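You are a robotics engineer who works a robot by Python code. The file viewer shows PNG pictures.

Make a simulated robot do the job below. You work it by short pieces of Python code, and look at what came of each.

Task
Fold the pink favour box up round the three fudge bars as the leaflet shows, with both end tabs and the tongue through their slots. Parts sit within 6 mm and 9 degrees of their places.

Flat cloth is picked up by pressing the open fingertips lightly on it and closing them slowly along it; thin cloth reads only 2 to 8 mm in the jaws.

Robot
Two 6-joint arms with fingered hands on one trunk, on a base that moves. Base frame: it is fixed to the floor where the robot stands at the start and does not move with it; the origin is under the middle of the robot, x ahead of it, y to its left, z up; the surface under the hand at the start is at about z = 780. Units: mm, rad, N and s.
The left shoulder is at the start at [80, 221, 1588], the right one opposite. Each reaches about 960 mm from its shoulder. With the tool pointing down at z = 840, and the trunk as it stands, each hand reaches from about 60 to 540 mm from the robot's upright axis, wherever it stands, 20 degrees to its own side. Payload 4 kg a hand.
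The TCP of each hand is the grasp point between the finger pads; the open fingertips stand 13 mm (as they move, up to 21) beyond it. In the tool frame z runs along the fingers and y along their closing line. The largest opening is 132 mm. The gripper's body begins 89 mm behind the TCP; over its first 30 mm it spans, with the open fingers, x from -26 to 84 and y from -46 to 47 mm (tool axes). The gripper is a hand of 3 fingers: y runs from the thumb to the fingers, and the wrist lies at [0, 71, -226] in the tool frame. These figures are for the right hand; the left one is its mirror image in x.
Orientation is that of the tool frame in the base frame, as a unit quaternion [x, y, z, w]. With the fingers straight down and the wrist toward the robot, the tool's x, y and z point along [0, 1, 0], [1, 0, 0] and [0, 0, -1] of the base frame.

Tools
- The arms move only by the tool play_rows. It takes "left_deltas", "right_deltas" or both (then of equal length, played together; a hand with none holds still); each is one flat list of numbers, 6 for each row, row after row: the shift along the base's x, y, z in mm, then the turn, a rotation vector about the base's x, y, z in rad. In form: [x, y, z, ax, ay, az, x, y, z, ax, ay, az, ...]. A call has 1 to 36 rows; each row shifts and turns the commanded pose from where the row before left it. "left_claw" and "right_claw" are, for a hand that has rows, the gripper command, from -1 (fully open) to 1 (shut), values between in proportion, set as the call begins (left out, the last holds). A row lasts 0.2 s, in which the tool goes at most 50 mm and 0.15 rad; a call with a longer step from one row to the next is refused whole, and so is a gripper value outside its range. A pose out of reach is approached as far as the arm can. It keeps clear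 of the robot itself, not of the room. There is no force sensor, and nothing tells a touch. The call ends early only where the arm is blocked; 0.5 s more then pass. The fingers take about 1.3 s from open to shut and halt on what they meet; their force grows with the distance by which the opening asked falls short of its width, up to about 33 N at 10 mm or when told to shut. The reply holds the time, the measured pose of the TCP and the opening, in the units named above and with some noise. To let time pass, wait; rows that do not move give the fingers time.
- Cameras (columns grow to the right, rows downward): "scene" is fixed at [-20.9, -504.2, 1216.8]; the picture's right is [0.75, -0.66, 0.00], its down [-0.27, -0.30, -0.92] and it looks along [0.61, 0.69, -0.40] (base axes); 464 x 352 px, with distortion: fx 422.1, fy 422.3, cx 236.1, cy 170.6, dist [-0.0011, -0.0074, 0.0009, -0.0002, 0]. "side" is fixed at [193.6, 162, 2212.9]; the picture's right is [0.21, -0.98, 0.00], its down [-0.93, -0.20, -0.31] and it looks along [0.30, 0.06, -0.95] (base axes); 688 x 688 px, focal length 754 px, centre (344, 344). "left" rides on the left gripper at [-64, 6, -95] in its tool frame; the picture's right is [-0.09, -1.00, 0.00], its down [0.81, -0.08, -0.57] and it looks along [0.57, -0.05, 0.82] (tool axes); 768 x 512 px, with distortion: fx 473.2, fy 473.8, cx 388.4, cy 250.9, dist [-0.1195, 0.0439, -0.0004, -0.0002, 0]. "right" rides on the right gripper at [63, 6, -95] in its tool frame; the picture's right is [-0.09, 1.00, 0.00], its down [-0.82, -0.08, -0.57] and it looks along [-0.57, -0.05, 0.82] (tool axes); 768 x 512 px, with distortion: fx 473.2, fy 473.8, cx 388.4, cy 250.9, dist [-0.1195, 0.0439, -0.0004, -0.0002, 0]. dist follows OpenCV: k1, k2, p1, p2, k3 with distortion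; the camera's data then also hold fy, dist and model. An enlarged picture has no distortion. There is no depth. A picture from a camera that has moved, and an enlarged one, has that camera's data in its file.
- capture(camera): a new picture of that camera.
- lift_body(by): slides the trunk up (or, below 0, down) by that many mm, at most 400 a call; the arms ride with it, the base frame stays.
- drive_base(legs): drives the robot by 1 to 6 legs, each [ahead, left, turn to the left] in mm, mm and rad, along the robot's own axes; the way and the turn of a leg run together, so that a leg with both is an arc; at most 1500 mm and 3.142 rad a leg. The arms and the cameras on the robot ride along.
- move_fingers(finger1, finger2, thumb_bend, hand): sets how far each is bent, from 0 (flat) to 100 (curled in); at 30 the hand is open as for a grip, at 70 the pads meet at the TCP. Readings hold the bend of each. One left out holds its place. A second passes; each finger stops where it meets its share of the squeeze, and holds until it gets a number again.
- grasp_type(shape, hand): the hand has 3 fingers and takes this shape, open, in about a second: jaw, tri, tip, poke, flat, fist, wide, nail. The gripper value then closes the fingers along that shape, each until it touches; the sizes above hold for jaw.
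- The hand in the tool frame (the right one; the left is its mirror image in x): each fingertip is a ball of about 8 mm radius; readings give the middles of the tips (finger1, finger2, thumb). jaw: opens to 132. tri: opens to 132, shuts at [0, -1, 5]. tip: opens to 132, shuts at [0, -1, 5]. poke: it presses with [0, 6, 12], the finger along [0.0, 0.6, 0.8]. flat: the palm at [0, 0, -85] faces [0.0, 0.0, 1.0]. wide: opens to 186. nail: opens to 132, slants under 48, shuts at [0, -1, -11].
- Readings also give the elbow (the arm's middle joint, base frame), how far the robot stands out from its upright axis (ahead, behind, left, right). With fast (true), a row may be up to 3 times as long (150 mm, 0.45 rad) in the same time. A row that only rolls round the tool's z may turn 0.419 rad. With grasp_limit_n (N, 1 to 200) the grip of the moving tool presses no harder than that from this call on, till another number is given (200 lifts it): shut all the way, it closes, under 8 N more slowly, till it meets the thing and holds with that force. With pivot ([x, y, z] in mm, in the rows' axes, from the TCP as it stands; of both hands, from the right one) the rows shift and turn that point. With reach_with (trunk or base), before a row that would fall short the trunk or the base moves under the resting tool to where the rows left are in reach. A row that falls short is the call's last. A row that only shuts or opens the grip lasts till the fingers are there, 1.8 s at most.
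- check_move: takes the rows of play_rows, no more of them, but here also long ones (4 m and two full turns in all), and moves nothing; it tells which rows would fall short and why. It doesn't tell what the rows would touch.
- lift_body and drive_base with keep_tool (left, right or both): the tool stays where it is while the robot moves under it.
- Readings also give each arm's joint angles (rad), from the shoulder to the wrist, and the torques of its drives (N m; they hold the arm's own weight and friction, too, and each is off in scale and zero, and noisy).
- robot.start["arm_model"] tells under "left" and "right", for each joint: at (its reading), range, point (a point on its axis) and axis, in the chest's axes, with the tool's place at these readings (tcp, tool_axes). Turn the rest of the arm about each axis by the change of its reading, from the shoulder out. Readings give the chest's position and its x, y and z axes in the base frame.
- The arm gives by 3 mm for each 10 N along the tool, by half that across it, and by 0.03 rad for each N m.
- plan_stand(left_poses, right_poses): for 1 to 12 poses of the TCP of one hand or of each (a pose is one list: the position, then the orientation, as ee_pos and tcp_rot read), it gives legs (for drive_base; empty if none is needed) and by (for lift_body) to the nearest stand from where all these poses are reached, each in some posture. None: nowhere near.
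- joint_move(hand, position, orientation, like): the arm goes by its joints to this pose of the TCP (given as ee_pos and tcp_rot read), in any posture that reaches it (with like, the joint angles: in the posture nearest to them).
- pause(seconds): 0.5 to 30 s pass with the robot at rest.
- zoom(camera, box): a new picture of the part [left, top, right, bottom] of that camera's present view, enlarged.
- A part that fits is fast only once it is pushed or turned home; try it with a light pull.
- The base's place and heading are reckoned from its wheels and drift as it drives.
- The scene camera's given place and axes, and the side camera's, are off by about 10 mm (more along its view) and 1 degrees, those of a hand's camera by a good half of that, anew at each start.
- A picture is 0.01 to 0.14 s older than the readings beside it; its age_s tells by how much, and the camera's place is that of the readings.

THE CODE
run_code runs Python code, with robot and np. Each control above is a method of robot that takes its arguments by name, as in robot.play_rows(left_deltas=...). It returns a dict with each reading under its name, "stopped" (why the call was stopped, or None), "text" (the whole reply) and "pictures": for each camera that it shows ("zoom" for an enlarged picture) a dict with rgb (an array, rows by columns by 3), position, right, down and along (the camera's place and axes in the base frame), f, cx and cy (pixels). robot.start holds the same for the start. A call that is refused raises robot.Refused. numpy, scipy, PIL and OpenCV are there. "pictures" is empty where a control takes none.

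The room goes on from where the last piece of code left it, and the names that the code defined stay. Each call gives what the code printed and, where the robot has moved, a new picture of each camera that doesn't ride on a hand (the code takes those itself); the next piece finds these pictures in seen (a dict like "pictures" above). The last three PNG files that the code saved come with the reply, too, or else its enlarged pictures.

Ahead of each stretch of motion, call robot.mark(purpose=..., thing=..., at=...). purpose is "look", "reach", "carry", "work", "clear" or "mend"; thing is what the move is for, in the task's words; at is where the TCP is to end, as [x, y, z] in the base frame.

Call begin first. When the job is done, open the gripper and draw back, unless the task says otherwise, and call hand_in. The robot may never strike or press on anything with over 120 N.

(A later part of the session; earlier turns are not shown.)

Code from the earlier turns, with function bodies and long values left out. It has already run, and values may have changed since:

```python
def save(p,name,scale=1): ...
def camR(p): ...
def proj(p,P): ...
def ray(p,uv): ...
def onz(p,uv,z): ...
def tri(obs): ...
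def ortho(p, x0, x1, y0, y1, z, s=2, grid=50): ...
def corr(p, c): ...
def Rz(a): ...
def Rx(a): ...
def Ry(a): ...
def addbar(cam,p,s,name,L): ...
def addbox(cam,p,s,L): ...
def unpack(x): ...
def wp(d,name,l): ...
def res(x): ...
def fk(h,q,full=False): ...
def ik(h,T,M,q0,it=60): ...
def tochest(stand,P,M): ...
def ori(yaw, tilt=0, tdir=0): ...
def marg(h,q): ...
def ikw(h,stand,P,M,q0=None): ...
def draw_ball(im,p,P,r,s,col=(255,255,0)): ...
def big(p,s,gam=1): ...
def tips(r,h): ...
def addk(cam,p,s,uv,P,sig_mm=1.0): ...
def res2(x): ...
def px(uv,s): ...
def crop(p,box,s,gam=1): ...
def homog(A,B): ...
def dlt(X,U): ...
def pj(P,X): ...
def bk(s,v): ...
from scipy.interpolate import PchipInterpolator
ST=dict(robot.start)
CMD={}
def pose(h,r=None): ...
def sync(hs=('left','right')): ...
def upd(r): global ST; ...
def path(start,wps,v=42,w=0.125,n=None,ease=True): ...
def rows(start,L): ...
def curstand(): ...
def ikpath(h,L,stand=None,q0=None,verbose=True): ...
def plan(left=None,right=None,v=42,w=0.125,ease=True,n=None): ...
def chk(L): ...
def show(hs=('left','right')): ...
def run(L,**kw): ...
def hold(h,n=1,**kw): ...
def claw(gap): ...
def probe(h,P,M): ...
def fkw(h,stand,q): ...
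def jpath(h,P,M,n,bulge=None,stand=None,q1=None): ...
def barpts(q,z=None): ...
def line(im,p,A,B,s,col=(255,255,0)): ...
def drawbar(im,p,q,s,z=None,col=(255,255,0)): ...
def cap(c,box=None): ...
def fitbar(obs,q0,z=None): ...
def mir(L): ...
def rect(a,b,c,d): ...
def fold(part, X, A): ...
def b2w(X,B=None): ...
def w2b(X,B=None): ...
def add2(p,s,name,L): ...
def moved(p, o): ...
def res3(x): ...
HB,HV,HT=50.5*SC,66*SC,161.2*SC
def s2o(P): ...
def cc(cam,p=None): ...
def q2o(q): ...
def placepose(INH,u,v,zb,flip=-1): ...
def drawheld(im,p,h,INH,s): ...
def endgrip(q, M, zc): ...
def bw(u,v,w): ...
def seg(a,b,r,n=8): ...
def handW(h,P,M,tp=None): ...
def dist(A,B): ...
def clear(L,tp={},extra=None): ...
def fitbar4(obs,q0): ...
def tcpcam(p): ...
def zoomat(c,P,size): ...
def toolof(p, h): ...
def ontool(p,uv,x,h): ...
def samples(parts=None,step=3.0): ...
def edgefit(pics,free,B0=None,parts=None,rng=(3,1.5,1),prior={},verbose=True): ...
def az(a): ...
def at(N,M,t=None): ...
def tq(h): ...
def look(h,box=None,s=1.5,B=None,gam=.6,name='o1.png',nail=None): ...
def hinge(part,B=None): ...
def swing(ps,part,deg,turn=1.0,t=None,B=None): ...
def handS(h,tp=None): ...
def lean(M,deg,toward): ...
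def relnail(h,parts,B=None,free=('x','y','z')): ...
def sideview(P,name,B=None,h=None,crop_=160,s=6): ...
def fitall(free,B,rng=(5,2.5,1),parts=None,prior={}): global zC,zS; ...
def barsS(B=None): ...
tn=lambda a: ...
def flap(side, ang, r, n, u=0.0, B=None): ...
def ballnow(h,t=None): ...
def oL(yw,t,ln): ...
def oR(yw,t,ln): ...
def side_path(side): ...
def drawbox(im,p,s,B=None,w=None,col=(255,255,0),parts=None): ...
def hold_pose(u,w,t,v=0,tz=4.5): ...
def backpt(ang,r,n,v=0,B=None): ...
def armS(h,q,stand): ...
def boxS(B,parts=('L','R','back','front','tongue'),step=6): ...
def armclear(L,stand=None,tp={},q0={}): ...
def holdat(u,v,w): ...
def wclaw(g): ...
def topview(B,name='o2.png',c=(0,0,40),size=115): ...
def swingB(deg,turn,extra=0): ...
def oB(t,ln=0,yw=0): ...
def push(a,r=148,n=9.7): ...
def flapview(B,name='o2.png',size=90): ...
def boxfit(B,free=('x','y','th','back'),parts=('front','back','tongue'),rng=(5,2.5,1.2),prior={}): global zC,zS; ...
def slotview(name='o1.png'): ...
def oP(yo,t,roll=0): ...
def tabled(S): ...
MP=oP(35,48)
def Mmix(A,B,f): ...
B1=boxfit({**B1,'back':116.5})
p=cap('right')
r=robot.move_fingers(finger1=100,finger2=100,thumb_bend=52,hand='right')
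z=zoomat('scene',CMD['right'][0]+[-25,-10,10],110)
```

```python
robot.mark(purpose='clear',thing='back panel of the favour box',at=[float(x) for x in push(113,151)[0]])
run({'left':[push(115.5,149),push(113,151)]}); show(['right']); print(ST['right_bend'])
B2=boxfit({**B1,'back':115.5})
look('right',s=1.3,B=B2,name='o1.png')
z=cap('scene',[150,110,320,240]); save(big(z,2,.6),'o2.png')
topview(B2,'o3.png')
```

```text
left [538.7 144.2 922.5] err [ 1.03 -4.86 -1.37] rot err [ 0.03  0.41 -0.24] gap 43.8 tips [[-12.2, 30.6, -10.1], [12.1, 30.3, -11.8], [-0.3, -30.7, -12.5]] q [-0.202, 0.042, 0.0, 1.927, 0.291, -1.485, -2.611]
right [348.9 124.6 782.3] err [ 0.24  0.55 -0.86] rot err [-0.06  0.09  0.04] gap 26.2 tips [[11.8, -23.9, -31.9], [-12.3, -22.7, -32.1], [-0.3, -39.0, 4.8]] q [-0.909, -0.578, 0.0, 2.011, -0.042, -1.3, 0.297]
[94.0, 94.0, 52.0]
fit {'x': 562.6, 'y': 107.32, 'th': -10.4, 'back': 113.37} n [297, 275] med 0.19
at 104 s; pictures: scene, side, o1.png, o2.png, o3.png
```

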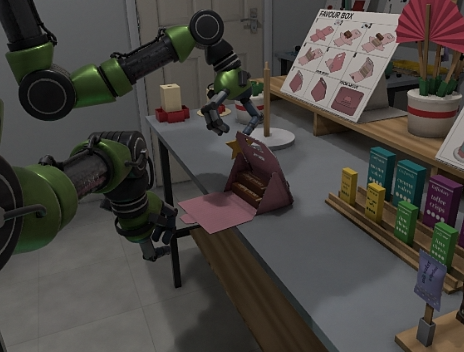

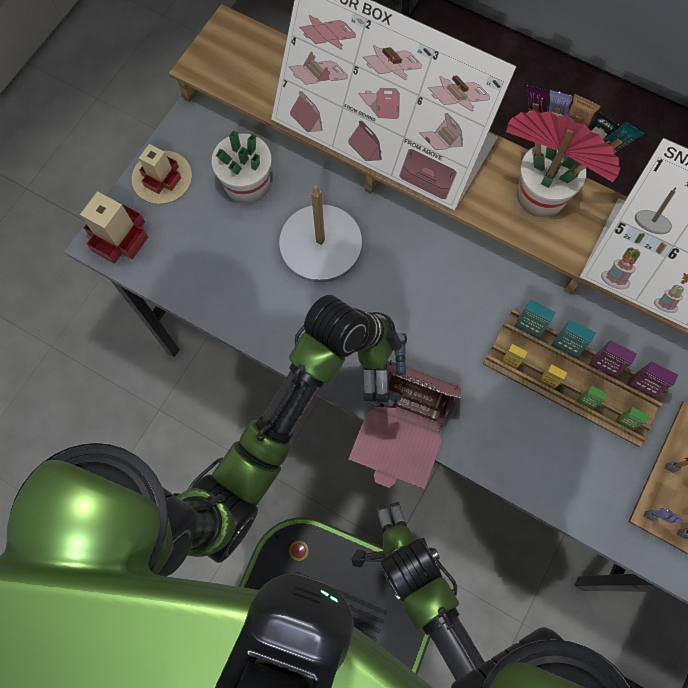

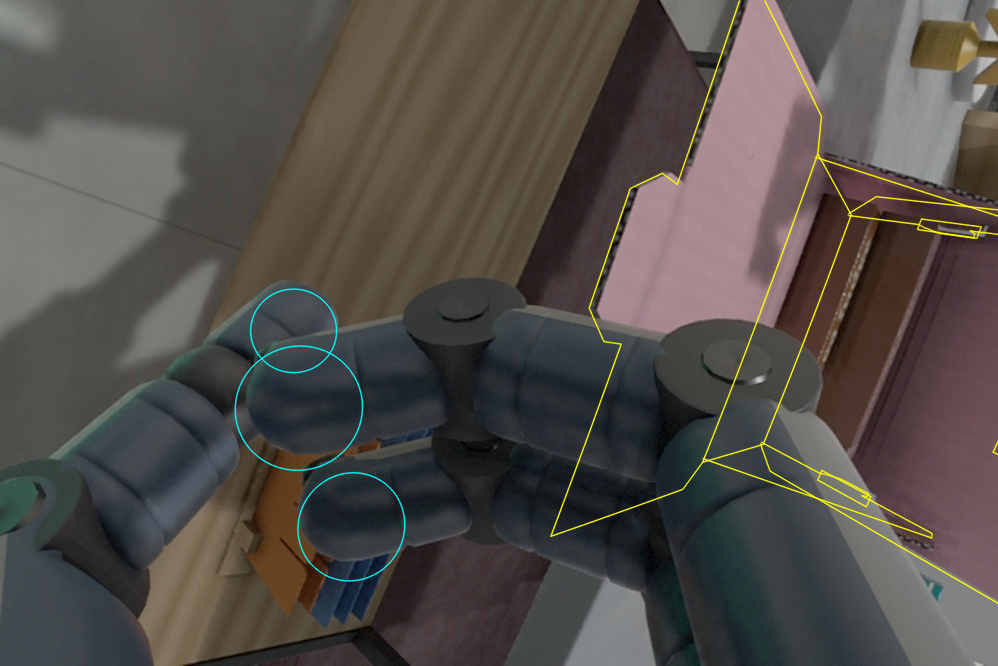

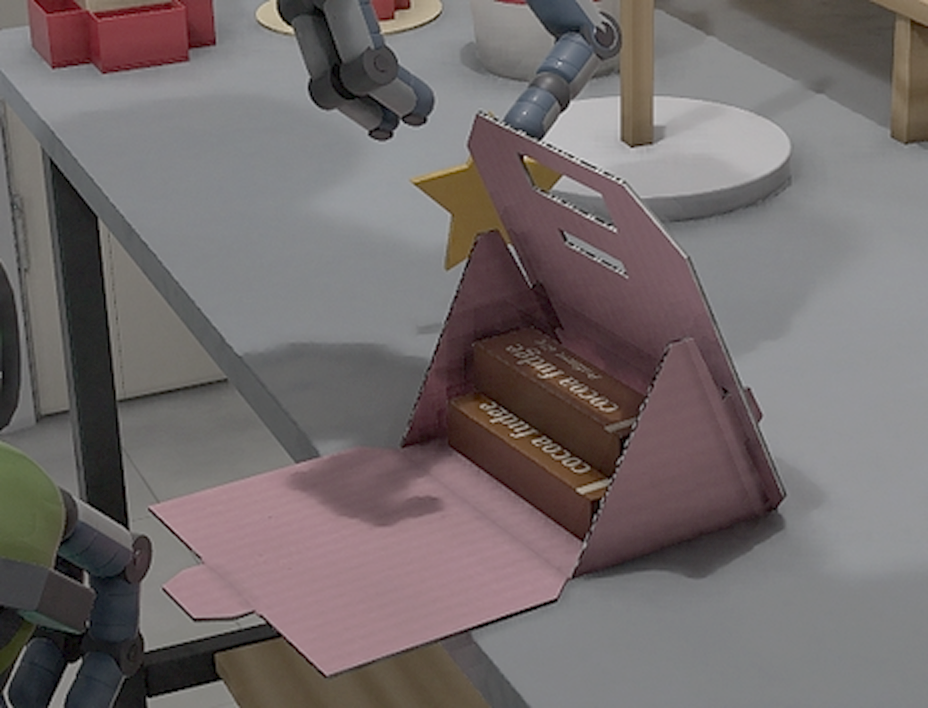

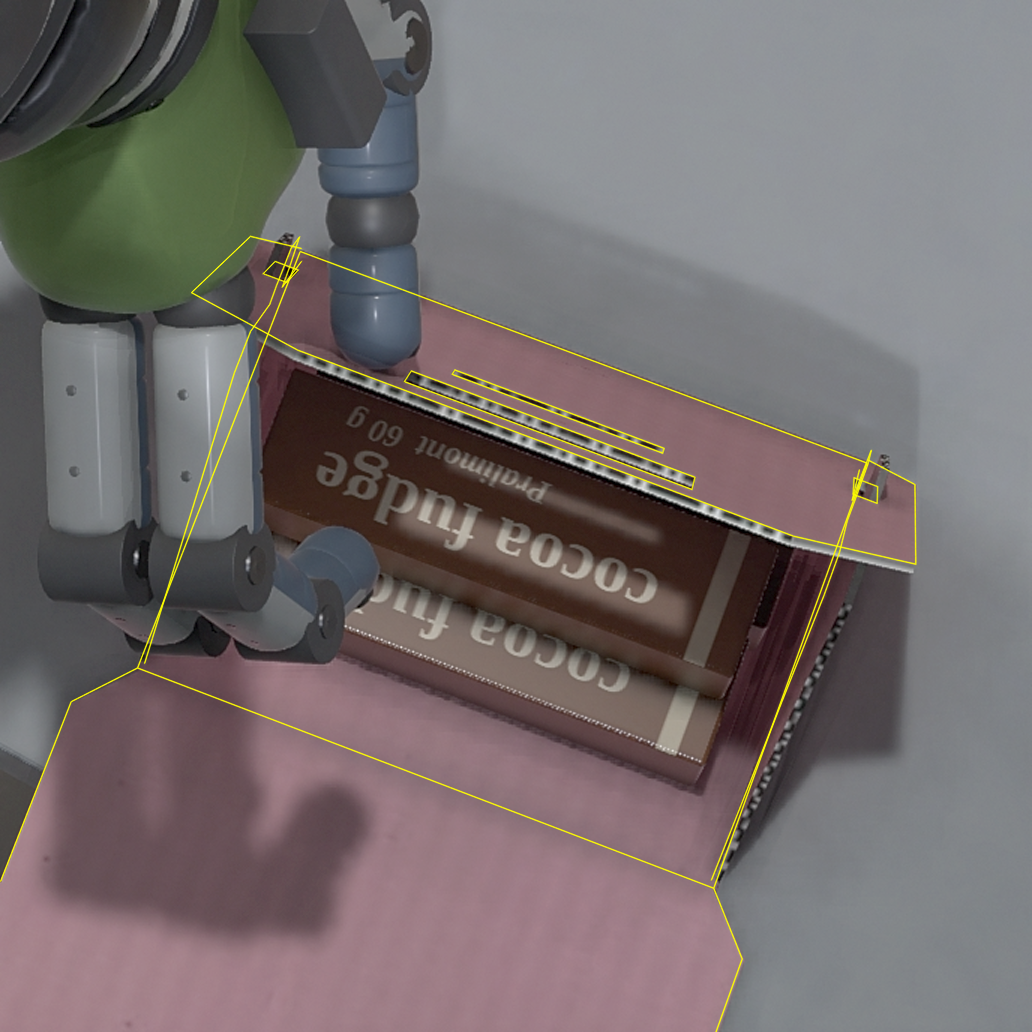

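```python
run({'left':[push(110.5,151),push(108.5,151)]}); show(['right']); print(ST['right_bend'])
B2=boxfit({**B1,'back':110.5})
look('right',s=1.3,B=B2,name='o1.png')
z=cap('scene',[205,115,315,205]); save(big(z,2,.6),'o2.png')
topview(B2,'o3.png')
```

```text
left [548.5 144.6 927.3] err [-0.34 -2.36 -0.06] rot err [ 0.03  0.41 -0.24] gap 43.8 tips [[-12.2, 30.6, -10.1], [12.1, 30.3, -11.8], [-0.3, -30.7, -12.5]] q [-0.195, 0.07, 0.0, 1.906, 0.295, -1.492, -2.615]
right [349.  124.6 782.3] err [ 0.34  0.55 -0.86] rot err [-0.12  0.18 -0.07] gap 37.2 tips [[12.3, -21.7, -44.0], [-11.6, -22.3, -44.3], [-0.3, -39.0, 4.8]] q [-0.909, -0.578, 0.0, 2.011, -0.042, -1.3, 0.297]
[100.0, 100.0, 52.0]
fit {'x': 562.61, 'y': 107.32, 'th': -10.39, 'back': 109.35} n [235, 295] med 0.2
at 105 s; pictures: scene, side, o1.png, o2.png, o3.png
```

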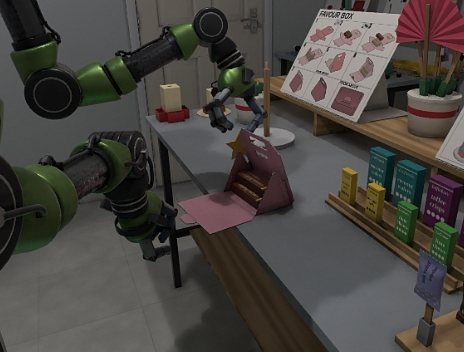

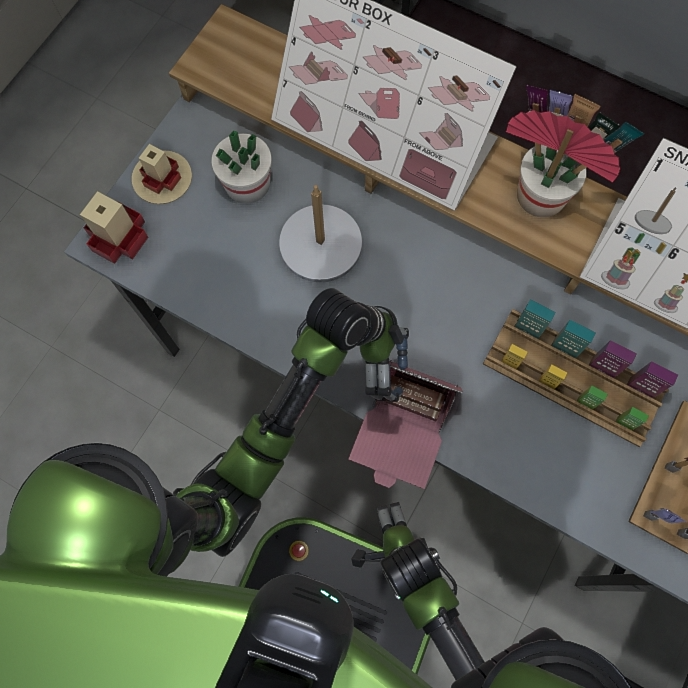

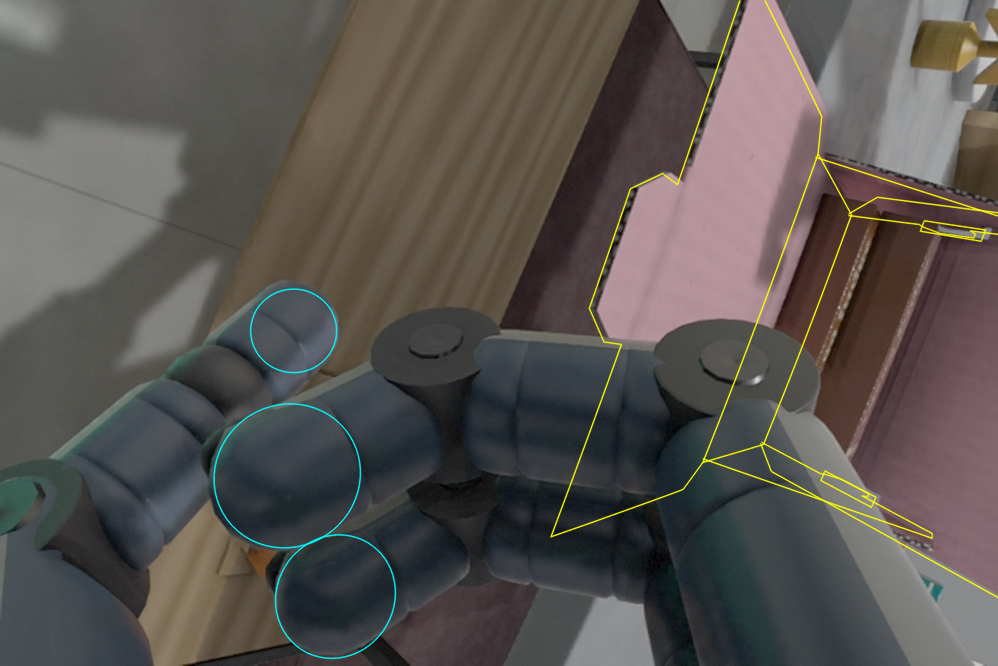

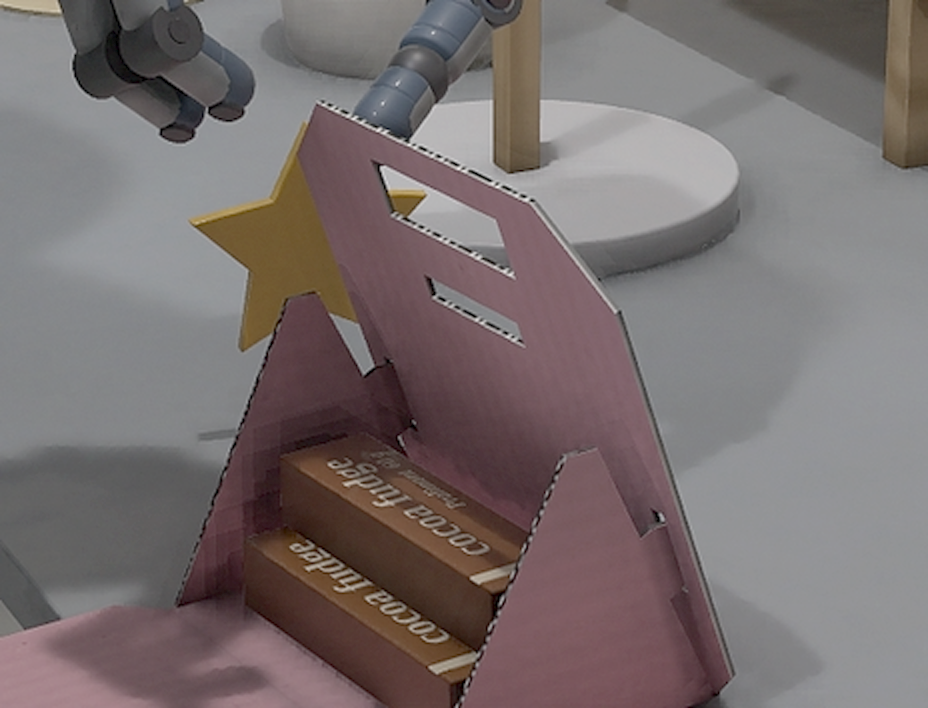

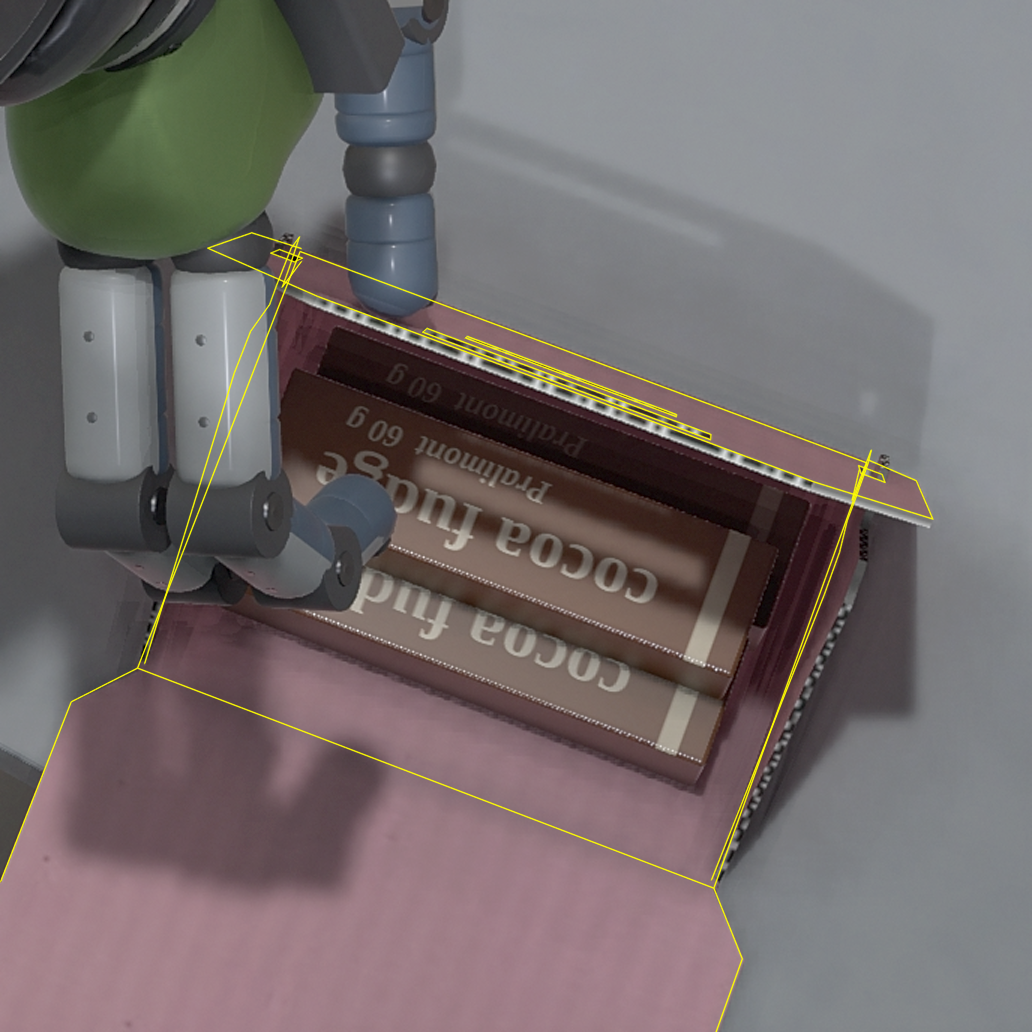

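```python
import math
def simT(pathf,mu,err=(0,0),N=2500,rb=8.0,kf=3.1,hard=.333,y0=17.3,log=False):
    # plane (u,w) from the front hinge; angles in rad inside, moments in k_t*deg
    a=t=ap=tp=0.; ft=0.; kc=6.; out=[]; Fm=0; prev=None; LF,LT=109.1,21.4; D=57.2958; rc=0
    for i in range(N+1):
        cx,cy,rot=pathf(i/N); cx+=err[0]; cy+=err[1]
        for it in range(6):
            hx,hy=-LF*math.cos(a),LF*math.sin(a); f=a+t; dx,dy=-math.cos(f),math.sin(f); nx,ny=math.sin(f),math.cos(f)
            s=(cx-hx)*dx+(cy-hy)*dy; n=(cx-hx)*nx+(cy-hy)*ny; sc=min(max(s,-30),LT); nc=min(max(n,-1),1)
            px_,py_=hx+sc*dx+nc*nx,hy+sc*dy+nc*ny; gx,gy=px_-cx,py_-cy; d=math.hypot(gx,gy); gx/=d; gy/=d; pen=rb-d
            Fx=Fy=0
            if pen>0:
                Fn=kc*pen; tx,ty=gy,-gx
                if prev is not None:
                    da,dt=a-prev[0],t-prev[1]
                    vx=py_*da+(py_-hy)*dt; vy=-px_*da-(px_-hx)*dt
                    sl=((cx-prev[2])-vx)*tx+((cy-prev[3])-vy)*ty+rb*(rot-prev[4]); ft+=kc*sl
                ft=max(-mu*Fn,min(mu*Fn,ft)); Fx,Fy=Fn*gx+ft*tx,Fn*gy+ft*ty; rc=sc
            else: ft=0
            prev=(a,t,cx,cy,rot)
            Mt=Fx*(py_-hy)-Fy*(px_-hx); Ma=Fx*py_-Fy*px_
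            e=(t-tp)*D; y=y0+hard*max(tp*D,0)
            if e>y: tp+=(e-y)/D/(1+hard)
            e=(a-ap)*D; y=y0+hard*max(ap*D,0)
            if e>y: ap+=(e-y)/D/(1+hard)
            ra=Ma-kf*(a-ap)*D-(3e4*a if a<0 else 0); rt=Mt-(t-tp)*D
            J=np.array([[py_,py_-hy],[-px_,-(px_-hx)]]); H=kc*J.T@J*1.2+np.diag([kf*D*3+(3e4 if a<0.002 else 0),D*3])
            dq=np.linalg.solve(H,[ra,rt]); m=np.abs(dq).max(); dq*=min(1,.004/max(m,1e-12)); a+=dq[0]; t+=dq[1]
        Fm=max(Fm,Fx)
        if i%(N//12)==0: out.append((round(a*D),round(t*D),round(rc),round(Fx,1)))
    return out,round(Fm,1)
def design(K,g0=58,bias=1.0,hrot=25):
    # K rows: alpha, theta; ball sticks on the edge at g0, then rolls on the face
    K=np.array(K,float); s=np.linspace(0,1,len(K)); f=PchipInterpolator(s,K)
    def pf(x):
        al,th=f(x); ph=al+th; rot=hrot*np.clip((ph-50)/70,0,1); g=g0+rot
        H=109.1*np.array([-np.cos(np.radians(al)),np.sin(np.radians(al))]); d=np.array([-np.cos(np.radians(ph)),np.sin(np.radians(ph))]); n=np.array([np.sin(np.radians(ph)),np.cos(np.radians(ph))])
        if ph<g: C=H+21.4*d-n-8*np.array([np.sin(np.radians(g)),np.cos(np.radians(g))])
        else: C=H+(21.4-8*np.radians(ph-g))*d-9*n
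        C=C+[bias*np.clip(1-th/70,0,1)*np.clip(x*14,0,1)-3*np.clip(1-x*14,0,1),0]
        return C[0],C[1],np.radians(rot)
    T=np.array([pf(x) for x in np.linspace(0,1,201)])
    return (lambda x:tuple(np.interp(x*200,np.arange(201),T[:,k]) for k in range(3))),T
K=[(0,0),(0,0),(5,12),(9,28),(11,48),(9,70),(5,92),(1,110),(0,120)]
for g0 in (55,68):
    pf,T=design(K,g0)
    for mu in (.5,.8,1.1):
        for err in ((0,0),(0,1.5),(0,-1.5),(-1.5,0),(1.5,0)):
            o,Fm=simT(pf,mu,err,N=600); print(g0,mu,err,o[3::3],Fm)
```

```text
55 0.5 (0, 0) [(7, 4, 21, np.float64(0.4)), (18, 9, 20, np.float64(0.4)), (18, 4, 9, np.float64(0.1)), (14, 0, 1, np.float64(0.3))] 0.7
55 0.5 (0, 1.5) [(8, -1, 21, np.float64(2.3)), (18, 9, 20, np.float64(0.4)), (18, 4, 9, np.float64(0.2)), (15, 0, 1, np.float64(0.3))] 3.4
55 0.5 (0, -1.5) [(6, 3, 21, np.float64(0.3)), (17, 9, 19, np.float64(0.4)), (17, 4, 9, np.float64(0.1)), (13, 0, 1, np.float64(0.2))] 0.4
55 0.5 (-1.5, 0) [(6, 3, 21, np.float64(1.5)), (18, 9, 21, np.float64(0.4)), (17, 4, 10, np.float64(0.1)), (14, 1, 2, np.float64(0.3))] 1.8
55 0.5 (1.5, 0) [(7, 4, 21, np.float64(0.0)), (18, 8, 18, np.float64(0.4)), (18, 3, 8, np.float64(0.1)), (14, 0, 0, np.float64(0.3))] 0.7
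55 0.8 (0, 0) [(7, 4, 21, np.float64(0.7)), (18, 9, 20, np.float64(0.6)), (18, 4, 9, np.float64(0.1)), (14, 0, 1, np.float64(0.4))] 3.1
55 0.8 (0, 1.5) [(10, -18, 21, np.float64(3.6)), (25, -43, 21, np.float64(3.8)), (19, 3, 9, np.float64(0.1)), (15, 0, 1, np.float64(0.2))] 3.9
55 0.8 (0, -1.5) [(6, 3, 21, np.float64(0.5)), (17, 9, 19, np.float64(0.6)), (17, 4, 9, np.float64(0.1)), (13, 0, 1, np.float64(0.3))] 0.7
55 0.8 (-1.5, 0) [(6, 3, 21, np.float64(1.6)), (11, 45, 21, np.float64(1.6)), (4, 87, 20, np.float64(1.8)), (-1, 113, 17, np.float64(1.6))] 2.8
55 0.8 (1.5, 0) [(7, 4, 21, np.float64(0.4)), (18, 9, 18, np.float64(0.6)), (18, 3, 8, np.float64(0.2)), (14, 0, 0, np.float64(0.4))] 3.4
55 1.1 (0, 0) [(8, -8, 21, np.float64(3.7)), (18, 10, 20, np.float64(0.7)), (18, 4, 9, np.float64(0.2)), (14, 0, 1, np.float64(0.5))] 4.0
55 1.1 (0, 1.5) [(10, -18, 21, np.float64(3.6)), (25, -43, 21, np.float64(3.8)), (21, -1, 21, 0), (15, 0, 1, np.float64(0.2))] 4.1
55 1.1 (0, -1.5) [(6, 3, 21, np.float64(0.4)), (17, 9, 19, np.float64(0.7)), (17, 4, 9, np.float64(0.1)), (13, 0, 1, np.float64(0.4))] 1.3
55 1.1 (-1.5, 0) [(6, 3, 21, np.float64(1.2)), (11, 44, 21, np.float64(1.6)), (5, 87, 19, np.float64(1.8)), (-1, 113, 17, np.float64(1.3))] 2.8
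55 1.1 (1.5, 0) [(11, -23, 21, np.float64(3.6)), (18, 9, 18, np.float64(0.7)), (18, 3, 8, np.float64(0.2)), (14, -1, 0, np.float64(0.5))] 3.9
68 0.5 (0, 0) [(7, 4, 21, np.float64(0.8)), (18, 9, 21, np.float64(0.4)), (19, 4, 9, np.float64(0.2)), (15, 0, 0, np.float64(0.3))] 3.4
68 0.5 (0, 1.5) [(10, -15, 21, np.float64(3.6)), (25, -41, 21, np.float64(3.8)), (19, 3, 10, np.float64(0.1)), (16, 0, 1, np.float64(0.2))] 3.9
68 0.5 (0, -1.5) [(6, 3, 21, np.float64(0.6)), (18, 9, 21, np.float64(0.4)), (18, 4, 9, np.float64(0.2)), (14, 0, 0, np.float64(0.3))] 0.7
68 0.5 (-1.5, 0) [(0, 0, 21, 0), (0, 0, 21, 0), (0, 0, 21, 0), (0, 0, 21, 0)] 0.4
68 0.5 (1.5, 0) [(11, -19, 21, np.float64(3.2)), (19, 9, 19, np.float64(0.4)), (19, 3, 8, np.float64(0.2)), (15, -1, -1, np.float64(0.3))] 3.5
68 0.8 (0, 0) [(9, -9, 21, np.float64(3.7)), (25, -40, 21, np.float64(3.8)), (19, 3, 9, np.float64(0.1)), (15, 0, 0, np.float64(0.2))] 4.0
68 0.8 (0, 1.5) [(10, -15, 21, np.float64(3.6)), (25, -42, 21, np.float64(3.9)), (28, -88, 21, np.float64(4.4)), (23, -114, 21, np.float64(5.3))] 5.3
68 0.8 (0, -1.5) [(6, 3, 21, np.float64(0.8)), (18, 10, 20, np.float64(0.6)), (18, 4, 9, np.float64(0.2)), (14, 0, 0, np.float64(0.4))] 1.6
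68 0.8 (-1.5, 0) [(0, 0, 21, 0), (0, 0, 21, 0), (0, 0, 21, 0), (0, 0, 21, 0)] 0.5
68 0.8 (1.5, 0) [(11, -24, 21, np.float64(3.6)), (26, -46, 21, np.float64(3.8)), (19, 2, 8, np.float64(0.1)), (15, 0, -1, np.float64(0.2))] 3.9
68 1.1 (0, 0) [(9, -9, 21, np.float64(3.7)), (25, -40, 21, np.float64(3.8)), (22, -10, 21, 0), (15, 0, 0, np.float64(0.2))] 4.1
68 1.1 (0, 1.5) [(10, -15, 21, np.float64(3.6)), (25, -42, 21, np.float64(3.9)), (28, -88, 21, np.float64(4.4)), (23, -114, 21, np.float64(5.3))] 5.3
68 1.1 (0, -1.5) [(6, 3, 21, np.float64(0.8)), (12, 43, 21, np.float64(1.6)), (5, 91, 18, np.float64(2.0)), (0, 121, 16, np.float64(2.9))] 2.9
68 1.1 (-1.5, 0) [(0, 0, 21, 0), (0, 0, 21, 0), (0, 0, 21, 0), (0, 0, 21, 0)] 0.5
68 1.1 (1.5, 0) [(11, -24, 21, np.float64(3.6)), (26, -46, 21, np.float64(3.8)), (21, 2, 21, 0), (15, 0, -1, np.float64(0.2))] 4.1
at 105 s; pictures: none, as the robot has not moved
```

```python
BX={**B2,'back':116.7,'L':88.5,'R':88.5}; bd=np.degrees(BX['th'])
RB=Rz(BX['th'])
def oT(pitch,ln):
    # tool y along +u; lean about u (hand stands off to the right), then pitch about v
    M=np.array([[0,1,0],[1,0,0],[0,0,-1.]]).T
    return RB@Ry(-np.radians(pitch))@Rx(np.radians(ln))@M
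FA=np.array([-12.2,73.,5.6])
JO=[[12,73,5.7],[-12,73,5.7],[0,-74,5]]; JT=[[12,73,5.7],[-12,73,5.7],[0,-13,4.3]]
def pin(pitch,ln=35,u=-90,v=2,w=10.,p0=19): return at(bw(u+8*np.radians(p0-pitch),v,w),oT(pitch,ln),FA)
S=boxS(BX); LP=push(116.6)
for ln in (25,35,45):
    print('lean',ln,RB.T@oT(19,ln)[:,2])
    Ls=[pin(p,ln) for p in (19,10,0,-6)]
    L={'right':Ls,'left':[LP]*4}; ikpath('right',Ls); clear({'right':Ls},{'right':JT}); armclear(L,tp={'right':JT})
    for P,M in Ls: print('  thumb',w2b(P+M@JT[2])+[HT,0,0],'box',round(dist(handW('right',P,M,JT),boxS(BX,('L','R','back')))),'cam',w2b(P+M@[63,6,-95]))
```

```text
lean 25 [ 0.3   0.42 -0.86]
right n 4 ik err 66.7 q min [-0.51 -0.26  1.64  0.49 -2.01  0.31] max [-0.38 -0.03  1.81  0.75 -1.74  0.48]
right clear {'star': 176, 'pole': 395, 'yellow': 161, 'teal': 205, 'rack': 201, 'lantern': 610, 'pot': 562, 'other': 49}
arm-arm [75, 61, 50, 35]
  thumb [-14.44  12.51 -13.01] box 54 cam [-193.38   27.64  103.44]
  thumb [-15.6   12.51   0.3 ] box 52 cam [-176.08   27.64  118.45]
  thumb [-14.41  12.51  15.33] box 42 cam [-154.35   27.64  131.96]
  thumb [-12.44  12.51  24.29] box 29 cam [-140.29   27.64  138.29]
lean 35 [ 0.27  0.57 -0.77]
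right n 4 ik err 57.1 q min [-0.38 -0.28  1.61  0.6  -2.01  0.08] max [-0.29 -0.06  1.78  0.82 -1.74  0.33]
right clear {'star': 177, 'pole': 396, 'yellow': 146, 'teal': 194, 'rack': 185, 'lantern': 612, 'pot': 564, 'other': 64}
arm-arm [100, 83, 59, 44]
  thumb [-15.    11.25 -11.38] box 57 cam [-194.22    5.9   105.89]
  thumb [-15.9   11.25   2.01] box 55 cam [-176.53    5.9   121.  ]
  thumb [-14.41  11.25  17.06] box 47 cam [-154.35    5.9   134.54]
  thumb [-12.26  11.25  26.01] box 35 cam [-140.02    5.9   140.86]
lean 45 [ 0.23  0.71 -0.67]
right n 4 ik err 52.4 q min [-0.26 -0.27  1.56  0.7  -2.01 -0.15] max [-0.2  -0.08  1.7   0.9  -1.76  0.16]
right clear {'star': 179, 'pole': 397, 'yellow': 135, 'teal': 187, 'rack': 166, 'lantern': 614, 'pot': 566, 'other': 75}
arm-arm [105, 94, 70, 57]
  thumb [-15.48   9.71  -9.97] box 61 cam [-193.82  -15.96  104.72]
  thumb [-16.16   9.71   3.47] box 58 cam [-176.31  -15.96  119.79]
  thumb [-14.41   9.71  18.55] box 56 cam [-154.35  -15.96  133.31]
  thumb [-12.1    9.71  27.48] box 46 cam [-140.15  -15.96  139.63]
at 105 s; pictures: none, as the robot has not moved
```

```python
def oT(pitch,ln,yw=0):
    M=np.array([[0,1,0],[1,0,0],[0,0,-1.]]).T
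    return RB@Ry(-np.radians(pitch))@Rz(np.radians(yw))@Rx(np.radians(ln))@M
cs=curstand(); q0=np.array(ST['right_joint angles'])
for dzz in (0,90,170):
    st=(*cs[:3],cs[3]+dzz)
    for ln in (35,45,55):
        o=[]
        for yw in (-20,0,20):
            qs=[]
            for p in (28,12,4):
                P,M=at(bw(-90,0,10),oT(p,ln,yw),FA); q,e=ikw('right',st,P,M,q0); qs.append(f"{q[5]:.2f}/{e:.0f}")
            o.append(f"yw{yw}: "+' '.join(qs))
        print(dzz,ln,' | '.join(o))
    q,e=ikw('left',st,*LP,np.array(ST['left_joint angles'])); print('left',q,e)
```

```text
0 35 yw-20: -1.21/0 -1.55/0 -1.69/0 | yw0: -1.55/0 -1.88/0 -2.01/1 | yw20: -1.81/0 -2.01/42 -2.01/95
0 45 yw-20: -1.23/0 -1.53/0 -1.67/0 | yw0: -1.59/0 -1.89/0 -2.01/2 | yw20: -1.86/0 -2.01/51 -2.01/101
0 55 yw-20: -1.31/0 -1.56/0 -1.67/0 | yw0: -1.66/0 -1.92/0 -2.01/8 | yw20: -1.92/0 -2.01/63 -2.01/107
left [-0.19 -0.    0.    1.95  0.29 -1.47 -2.61] 0.00244271381031004
90 35 yw-20: -1.02/0 -1.36/0 -1.52/0 | yw0: -1.33/0 -1.66/0 -1.80/0 | yw20: -1.56/0 -1.86/0 -1.99/0
90 45 yw-20: -1.07/0 -1.37/0 -1.51/0 | yw0: -1.38/0 -1.68/0 -1.81/0 | yw20: -1.61/0 -1.89/0 -2.00/0
90 55 yw-20: -1.17/0 -1.42/0 -1.53/0 | yw0: -1.46/0 -1.72/0 -1.83/0 | yw20: -1.67/0 -1.90/0 -2.00/0
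left [-0.19 -0.04  0.    1.73  0.31 -1.22 -2.69] 0.0007264397491525982
170 35 yw-20: -0.84/0 -1.18/0 -1.34/0 | yw0: -1.10/0 -1.43/0 -1.57/0 | yw20: -1.30/0 -1.59/0 -1.70/0
170 45 yw-20: -0.91/0 -1.21/0 -1.34/0 | yw0: -1.15/0 -1.45/0 -1.57/0 | yw20: -1.34/0 -1.59/0 -1.64/0
170 55 yw-20: -1.00/0 -1.25/0 -1.37/0 | yw0: -1.18/0 -1.44/0 -1.53/0 | yw20: -1.35/0 -1.51/7 -1.58/29
left [-0.19 -0.01  0.    1.47  0.35 -0.99 -2.78] 0.021329192113328642
at 105 s; pictures: none, as the robot has not moved
```

```python
def thumbtip(b): return np.array([0,np.interp(b,[30,52,70,78,86,92],[-75,-39,-9,2,11.8,21.7]),np.interp(b,[30,52,70,78,86,92],[4,4.8,4,-2.5,-9.2,-16.7])])
def thumbS(t):
    a=-t[1]; sl=np.radians(np.interp(a,[-22,-12,9,39,75],[72,60,37,24,0])); dj=t-22*np.array([0,np.sin(sl),np.cos(sl)]); kn=np.array([0,-(43+(a-8)*.33),-40])
    return np.array([(*t,8)]+seg(t+(dj-t)*.3,dj,8.7,5)+seg(dj,kn,10.5,6)+[(*kn,14)])
def tong(P,M,t,B=None):
    S=thumbS(t); X=np.array([w2b(P+M@s[:3],B) for s in S]); X[:,0]+=HT; best=(-99,0,0)
    for th in np.arange(170,-30,-1.):
        d=np.array([-np.cos(np.radians(th)),0,np.sin(np.radians(th))]); n=np.array([np.sin(np.radians(th)),0,np.cos(np.radians(th))])
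        s=X@d; m=X@n; sc=np.clip(s,0,21.4); vw=np.interp(sc,[0,9.4,21.4],[20.9,20.9,13.8])
        D_=np.sqrt((s-sc)**2+np.maximum(abs(m)-1,0)**2+np.maximum(abs(X[:,1])-vw,0)**2)-S[:,3]
        if D_.min()<0: k=D_.argmin(); return (int(th),round(s[k],1),k,X[0].round(1))
    return (None,X[0].round(1))
LN,YW=35,-12
def pin(pitch,u=-91,v=-24,w=10.,p0=28): return at(bw(u+8*np.radians(p0-pitch),v,w),oT(pitch,LN,YW),FA)
for u0,b in((-91,68),(-89,66),(-92,70)):
    print(u0,b)
    for p in (32,28,24,20,16,12,8,5): print('  ',p,tong(*pin(p,u0),thumbtip(b)))
    for pe in (9,6):
        for b2 in (b+4,b+8,b+12,b+16): print('   curl',pe,b2,tong(*pin(pe,u0),thumbtip(b2)))
```

```text
-91 68
   32 (None, array([ -6.2,   2.7, -27.2]))
   28 (-24, np.float64(26.4), np.int64(3), array([ -8. ,   2.7, -22. ]))
   24 (-2, np.float64(29.0), np.int64(6), array([ -9.4,   2.7, -16.7]))
   20 (13, np.float64(27.9), np.int64(6), array([-10.4,   2.7, -11.2]))
   16 (27, np.float64(20.8), np.int64(3), array([-11.1,   2.7,  -5.6]))
   12 (53, np.float64(6.9), np.int64(0), array([-11.3,   2.7,   0.1]))
   8 (72, np.float64(9.0), np.int64(0), array([-11.2,   2.7,   5.8]))
   5 (80, np.float64(11.8), np.int64(0), array([-10.8,   2.7,  10.1]))
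   curl 9 72 (170, np.float64(-4.6), np.int64(0), array([-5.8,  0.4,  6.7]))
   curl 9 76 (145, np.float64(4.7), np.int64(0), array([-1.3, -2.5, 10.1]))
   curl 9 80 (142, np.float64(10.6), np.int64(0), array([ 2.9, -5.5, 13.5]))
   curl 9 84 (141, np.float64(15.9), np.int64(0), array([ 6.8, -8.4, 16.9]))
   curl 6 72 (111, np.float64(8.0), np.int64(0), array([-5.4,  0.4, 10.7]))
   curl 6 76 (127, np.float64(10.6), np.int64(0), array([-0.7, -2.5, 13.8]))
   curl 6 80 (133, np.float64(14.9), np.int64(0), array([ 3.7, -5.5, 17. ]))
   curl 6 84 (135, np.float64(19.8), np.int64(0), array([ 7.7, -8.4, 20.2]))
-89 66
   32 (None, array([ -6.9,   3.4, -29. ]))
   28 (None, array([ -8.8,   3.4, -23.6]))
   24 (-8, np.float64(30.5), np.int64(6), array([-10.3,   3.4, -18. ]))
   20 (9, np.float64(29.1), np.int64(6), array([-11.4,   3.4, -12.3]))
   16 (24, np.float64(21.8), np.int64(3), array([-12.2,   3.4,  -6.5]))
   12 (43, np.float64(8.7), np.int64(0), array([-12.5,   3.4,  -0.7]))
   8 (64, np.float64(10.2), np.int64(0), array([-12.4,   3.4,   5.3]))
   5 (74, np.float64(12.7), np.int64(0), array([-12.1,   3.4,   9.7]))
   curl 9 70 (170, np.float64(-5.1), np.int64(0), array([-6.1,  1.9,  5. ]))
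   curl 9 74 (170, np.float64(-0.1), np.int64(0), array([-1.6, -1. ,  8.4]))
   curl 9 78 (151, np.float64(8.3), np.int64(0), array([ 3. , -4. , 11.8]))
   curl 9 82 (147, np.float64(14.0), np.int64(0), array([ 6.9, -6.9, 15.2]))
   curl 6 70 (114, np.float64(6.0), np.int64(0), array([-5.7,  1.9,  9.1]))
   curl 6 74 (132, np.float64(8.4), np.int64(0), array([-1.1, -1. , 12.2]))
   curl 6 78 (137, np.float64(13.2), np.int64(0), array([ 3.6, -4. , 15.4]))
   curl 6 82 (139, np.float64(18.0), np.int64(0), array([ 7.7, -6.9, 18.6]))
-92 70
   32 (None, array([ -4.4,   1.9, -25.5]))
   28 (-14, np.float64(29.0), np.int64(6), array([ -6.1,   1.9, -20.4]))
   24 (4, np.float64(26.4), np.int64(6), array([ -7.4,   1.9, -15.3]))
   20 (19, np.float64(25.4), np.int64(6), array([ -8.4,   1.9, -10. ]))
   16 (36, np.float64(4.5), np.int64(0), array([-9. ,  1.9, -4.6]))
   12 (83, np.float64(2.0), np.int64(0), array([-9.2,  1.9,  0.8]))
   8 (90, np.float64(6.3), np.int64(0), array([-9. ,  1.9,  6.3]))
   5 (92, np.float64(10.1), np.int64(0), array([-8.6,  1.9, 10.5]))
   curl 9 74 (132, np.float64(3.2), np.int64(0), array([-4.6, -1. ,  8.4]))
   curl 9 78 (139, np.float64(7.7), np.int64(0), array([-0. , -4. , 11.8]))
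   curl 9 82 (139, np.float64(12.9), np.int64(0), array([ 3.9, -6.9, 15.2]))
   curl 9 86 (139, np.float64(18.1), np.int64(0), array([ 7.8, -9.8, 18.6]))
   curl 6 74 (115, np.float64(9.4), np.int64(0), array([-4.1, -1. , 12.2]))
   curl 6 78 (128, np.float64(12.5), np.int64(0), array([ 0.6, -4. , 15.4]))
   curl 6 82 (132, np.float64(17.0), np.int64(0), array([ 4.7, -6.9, 18.6]))
   curl 6 86 (134, np.float64(21.8), np.int64(0), array([ 8.8, -9.8, 21.8]))
at 105 s; pictures: none, as the robot has not moved
```

```python
U0,V0=-90,-24
def pin(pitch,w=10.,du=0,dv=0,p0=25): return at(bw(U0+du+8*np.radians(p0-pitch),V0+dv,w),oT(pitch,LN,YW),FA)
for p in (27,25,20,16,12,8,4): print('  ',p,tong(*pin(p),thumbtip(63)))
for b2 in (68,72,76,80): print('   curl',b2,tong(*pin(4),thumbtip(b2)))
H=pin(25,46)
mid=(bw(-196,-24,24),Mmix(MP,H[1],.5))
LR=path(CMD['right'],[mid,H],w=.11); n=len(LR)
LL=[push(a,r) for a,r in zip(np.interp(np.arange(n),[0,n-3,n-1],[109.5,116,116.6]),np.interp(np.arange(n),[0,n-1],[150.5,148]))]
L={'right':LR,'left':LL}; ikpath('right',LR); armclear(L,tp={'right':JO})
S=boxS(BX)
for y in (8,40,73): print(y,[round(dist(handW('right',P,M,[[12,y,8],[-12,y,8],[0,-max(y,39),5]]),S)) for P,M in LR])
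assert min(dist(handW('right',P,M,[[12,y,8],[-12,y,8],[0,-max(y,39),5]]),S) for P,M in LR for y in (8,40,73))>5
robot.mark(purpose='reach',thing='tongue of the favour box (left hand holds the back panel home)',at=[float(x) for x in H[0]])
run(L,right_claw=-1); print(ST['right_shape'],ST['right_bend'])
B2=boxfit({**BX,'back':116.5})
look('right',s=1.3,B=B2,name='o1.png')
z=cap('scene',[150,110,320,240]); save(big(z,2,.6),'o2.png')
```

```text
27 (None, array([-14.9,   4.5, -24.5]))
   25 (-29, np.float64(28.0), np.int64(1), array([-15.8,   4.5, -21.6]))
   20 (-4, np.float64(26.6), np.int64(2), array([-17.4,   4.5, -14.1]))
   16 (13, np.float64(25.2), np.int64(2), array([-18.2,   4.5,  -8. ]))
   12 (28, np.float64(21.7), np.int64(1), array([-18.7,   4.5,  -1.8]))
   8 (42, np.float64(23.0), np.int64(1), array([-18.6,   4.5,   4.5]))
   4 (55, np.float64(19.2), np.int64(0), array([-18.2,   4.5,  10.8]))
   curl 68 (84, np.float64(12.5), np.int64(0), array([-10.1,   2.7,  11.5]))
   curl 72 (111, np.float64(10.8), np.int64(0), array([-4.4,  0.4, 13.3]))
   curl 76 (124, np.float64(13.7), np.int64(0), array([ 0.4, -2.5, 16.3]))
   curl 80 (130, np.float64(17.9), np.int64(0), array([ 4.8, -5.5, 19.4]))
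right n 9 ik err 0.0 q min [-0.87 -0.58  1.93  0.01 -1.55  0.1 ] max [-0.35 -0.41  2.06  0.65 -1.3   0.28]
arm-arm [142, 133, 123, 114, 108, 101, 94, 89, 87]
8 [12, 13, 14, 14, 12, 9, 8, 6, 2]
40 [20, 25, 28, 29, 28, 24, 15, 6, 3]
73 [44, 48, 51, 51, 48, 44, 40, 36, 31]
Traceback (most recent call last):
  File "code103", line 12, in <module>
    assert min(dist(handW('right',P,M,[[12,y,8],[-12,y,8],[0,-max(y,39),5]]),S) for P,M in LR for y in (8,40,73))>5
           ^^^^^^^^^^^^^^^^^^^^^^^^^^^^^^^^^^^^^^^^^^^^^^^^^^^^^^^^^^^^^^^^^^^^^^^^^^^^^^^^^^^^^^^^^^^^^^^^^^^^^^^^
AssertionError
at 105 s; pictures: none, as the robot has not moved
```

```python
def pin(pitch,w=10.,du=0,dv=0,p0=23): return at(bw(U0+du+8*np.radians(p0-pitch),V0+dv,w),oT(pitch,LN,YW),FA)
H=pin(23,50)
mid=(bw(-196,-24,27),Mmix(MP,H[1],.5))
LR=path(CMD['right'],[mid,H],w=.11); n=len(LR)
LL=[push(a,r) for a,r in zip(np.interp(np.arange(n),[0,n-3,n-1],[109.5,116,116.6]),np.interp(np.arange(n),[0,n-1],[150.5,148]))]
L={'right':LR,'left':LL}; ikpath('right',LR)
assert min(dist(handW('right',P,M,[[12,y,8],[-12,y,8],[0,-max(y,39),5]]),S) for P,M in LR for y in (8,40,73))>5
robot.mark(purpose='reach',thing='tongue of the favour box (left hand holds the back panel home)',at=[float(x) for x in H[0]])
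run(L,right_claw=-1); print(ST['right_shape'],ST['right_bend'])
B2=boxfit({**BX,'back':116.5})
look('right',s=1.3,B=B2,name='o1.png')
z=cap('scene',[150,110,320,240]); save(big(z,2,.6),'o2.png')
```

```text
right n 9 ik err 0.0 q min [-0.87 -0.58  1.94  0.02 -1.61  0.11] max [-0.34 -0.4   2.06  0.66 -1.31  0.28]
right [405.9 135.8 811.3] err [ 0.04  1.98 -2.31] rot err [0.07 0.04 0.27] gap 131.1 tips [[12.1, 73.8, 5.0], [-12.0, 74.7, 5.1], [0.5, -75.6, 4.1]] q [-0.339, -0.398, 0.0, 1.944, 0.66, -1.609, 0.175]
left [528.1 148.4 918.2] err [-1.34 -2.29  0.44] rot err [-0.13  0.26 -0.44] gap 44.3 tips [[-12.2, 30.6, -10.1], [12.1, 30.3, -11.8], [-0.3, -30.7, -12.5]] q [-0.206, 0.014, 0.0, 1.946, 0.29, -1.475, -2.611]
jaw [30.0, 30.0, 28.0]
fit {'x': 562.5, 'y': 107.28, 'th': -10.41, 'back': 116.99} n [289, 220] med 0.18
at 107 s; pictures: scene, side, o1.png, o2.png
```

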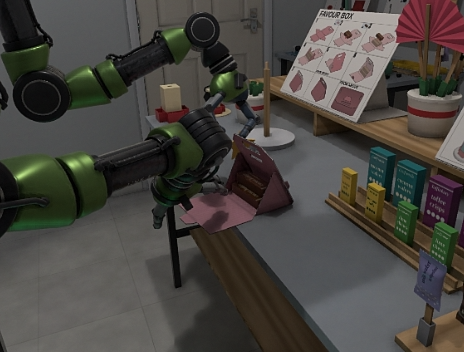

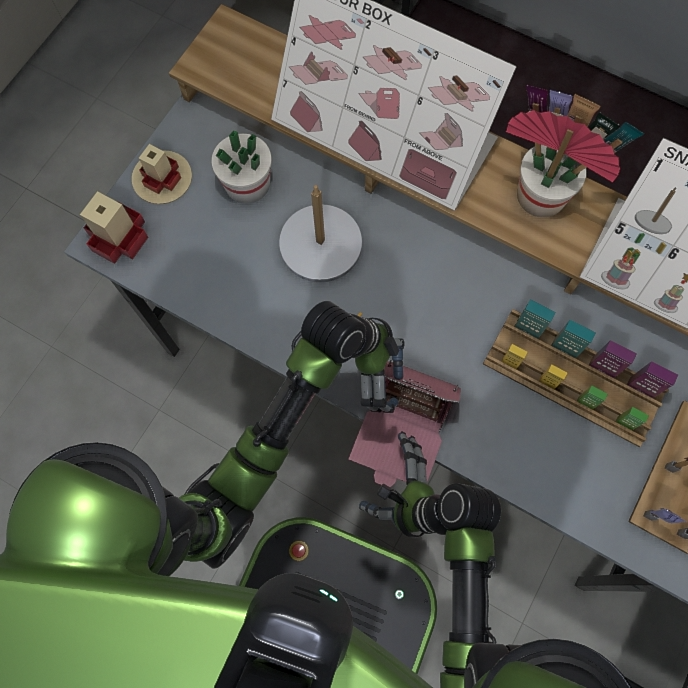

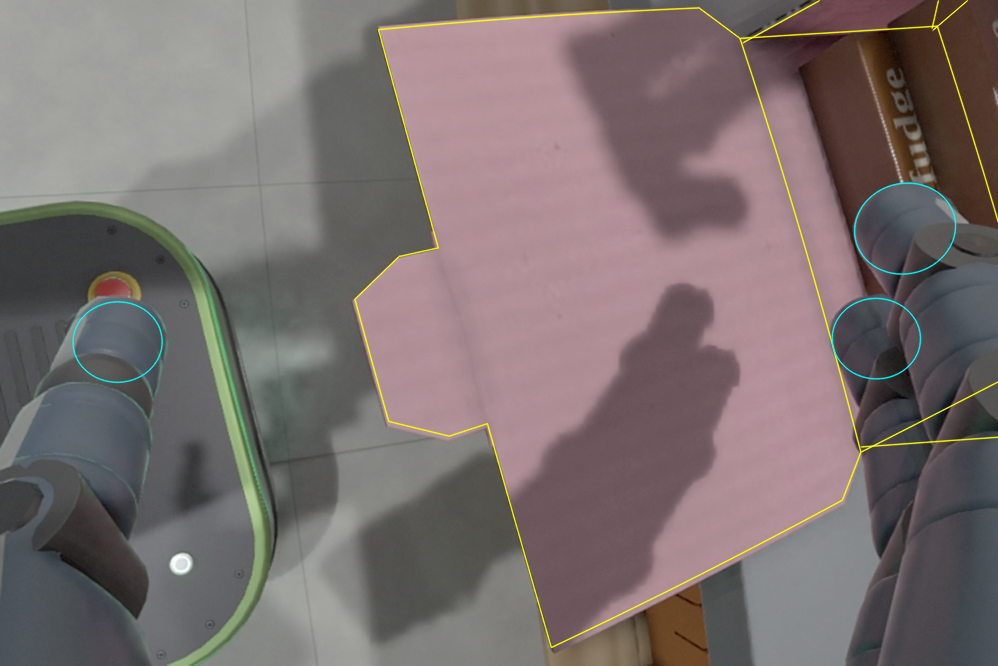

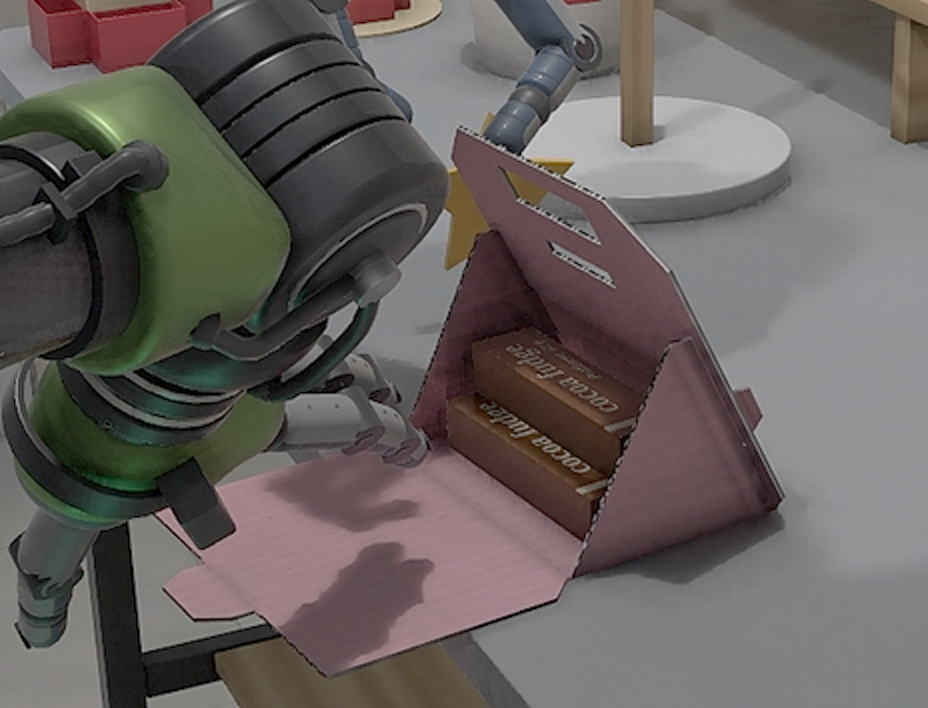

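```python
def relR(B0,free=('x','y','th','z'),parts=('front','tongue'),prior={}):
    p=cap('right'); Br=edgefit([p],list(free),B0,parts=list(parts),rng=(4,2,1),prior=prior); P,M=toolof(p,'right')
    T=[w2b(P+M@np.array(t),Br)+[0,0,1] for t in ST['right_fingertips']]
    print('tips in box (w above table)',np.round(T,1).tolist(),'TCP cam-CMD',(P-CMD['right'][0]).round(1)); return p,Br,P,M,T
for i in range(3): p,Br,P,M,T=relR(B2)
print(tq('right'))
```

```text
fit {'x': 561.92, 'y': 106.93, 'th': -10.4, 'z': 783.19} n [118] med 0.13
tips in box (w above table) [[-93.4, -3.6, 62.9], [-90.9, -23.0, 48.9], [-227.6, 17.2, -0.3]] TCP cam-CMD [-2.7  1.3 -0.3]
fit {'x': 561.93, 'y': 106.94, 'th': -10.39, 'z': 783.21} n [117] med 0.14
tips in box (w above table) [[-93.4, -3.6, 62.9], [-90.9, -23.0, 48.9], [-227.7, 17.2, -0.3]] TCP cam-CMD [-2.7  1.3 -0.3]
fit {'x': 561.94, 'y': 106.95, 'th': -10.38, 'z': 783.21} n [118] med 0.11
tips in box (w above table) [[-93.4, -3.5, 62.9], [-90.9, -23.0, 48.9], [-227.7, 17.3, -0.3]] TCP cam-CMD [-2.7  1.3 -0.3]
[-0.24 -0.25  6.69  0.54  0.36  0.14]
at 107 s; pictures: none, as the robot has not moved
```

```python
WP=9.4
robot.mark(purpose='reach',thing='front panel, to pin it while the tongue is bent',at=[float(x) for x in pin(23,WP)[0]])
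run({'right':[pin(23,w,du=.6) for w in (38,22,13,WP)]})
p,Br,P,M,T=relR(B2); print(tq('right'))
look('right',s=1.3,B=Br,name='o1.png')
z=cap('scene',[170,160,270,235]); save(big(z,2,.6),'o2.png')
```

```text
right [406.4 136.2 772.1] err [-0.05  2.48 -0.91] rot err [0.03 0.07 0.02] gap 131.1 tips [[12.1, 73.8, 5.0], [-12.0, 74.7, 5.1], [0.5, -75.6, 4.1]] q [-0.335, -0.377, 0.0, 1.808, 0.661, -1.52, 0.101]
fit {'x': 562.12, 'y': 106.04, 'th': -10.01, 'z': 783.37} n [52] med 0.16
tips in box (w above table) [[-92.1, -3.5, 22.2], [-89.8, -23.0, 8.2], [-226.0, 18.7, -41.2]] TCP cam-CMD [-1.8 -0.1 -0.3]
[-0.42 -0.29  7.46  0.26  0.39  0.15]
at 108 s; pictures: scene, side, o1.png, o2.png
```

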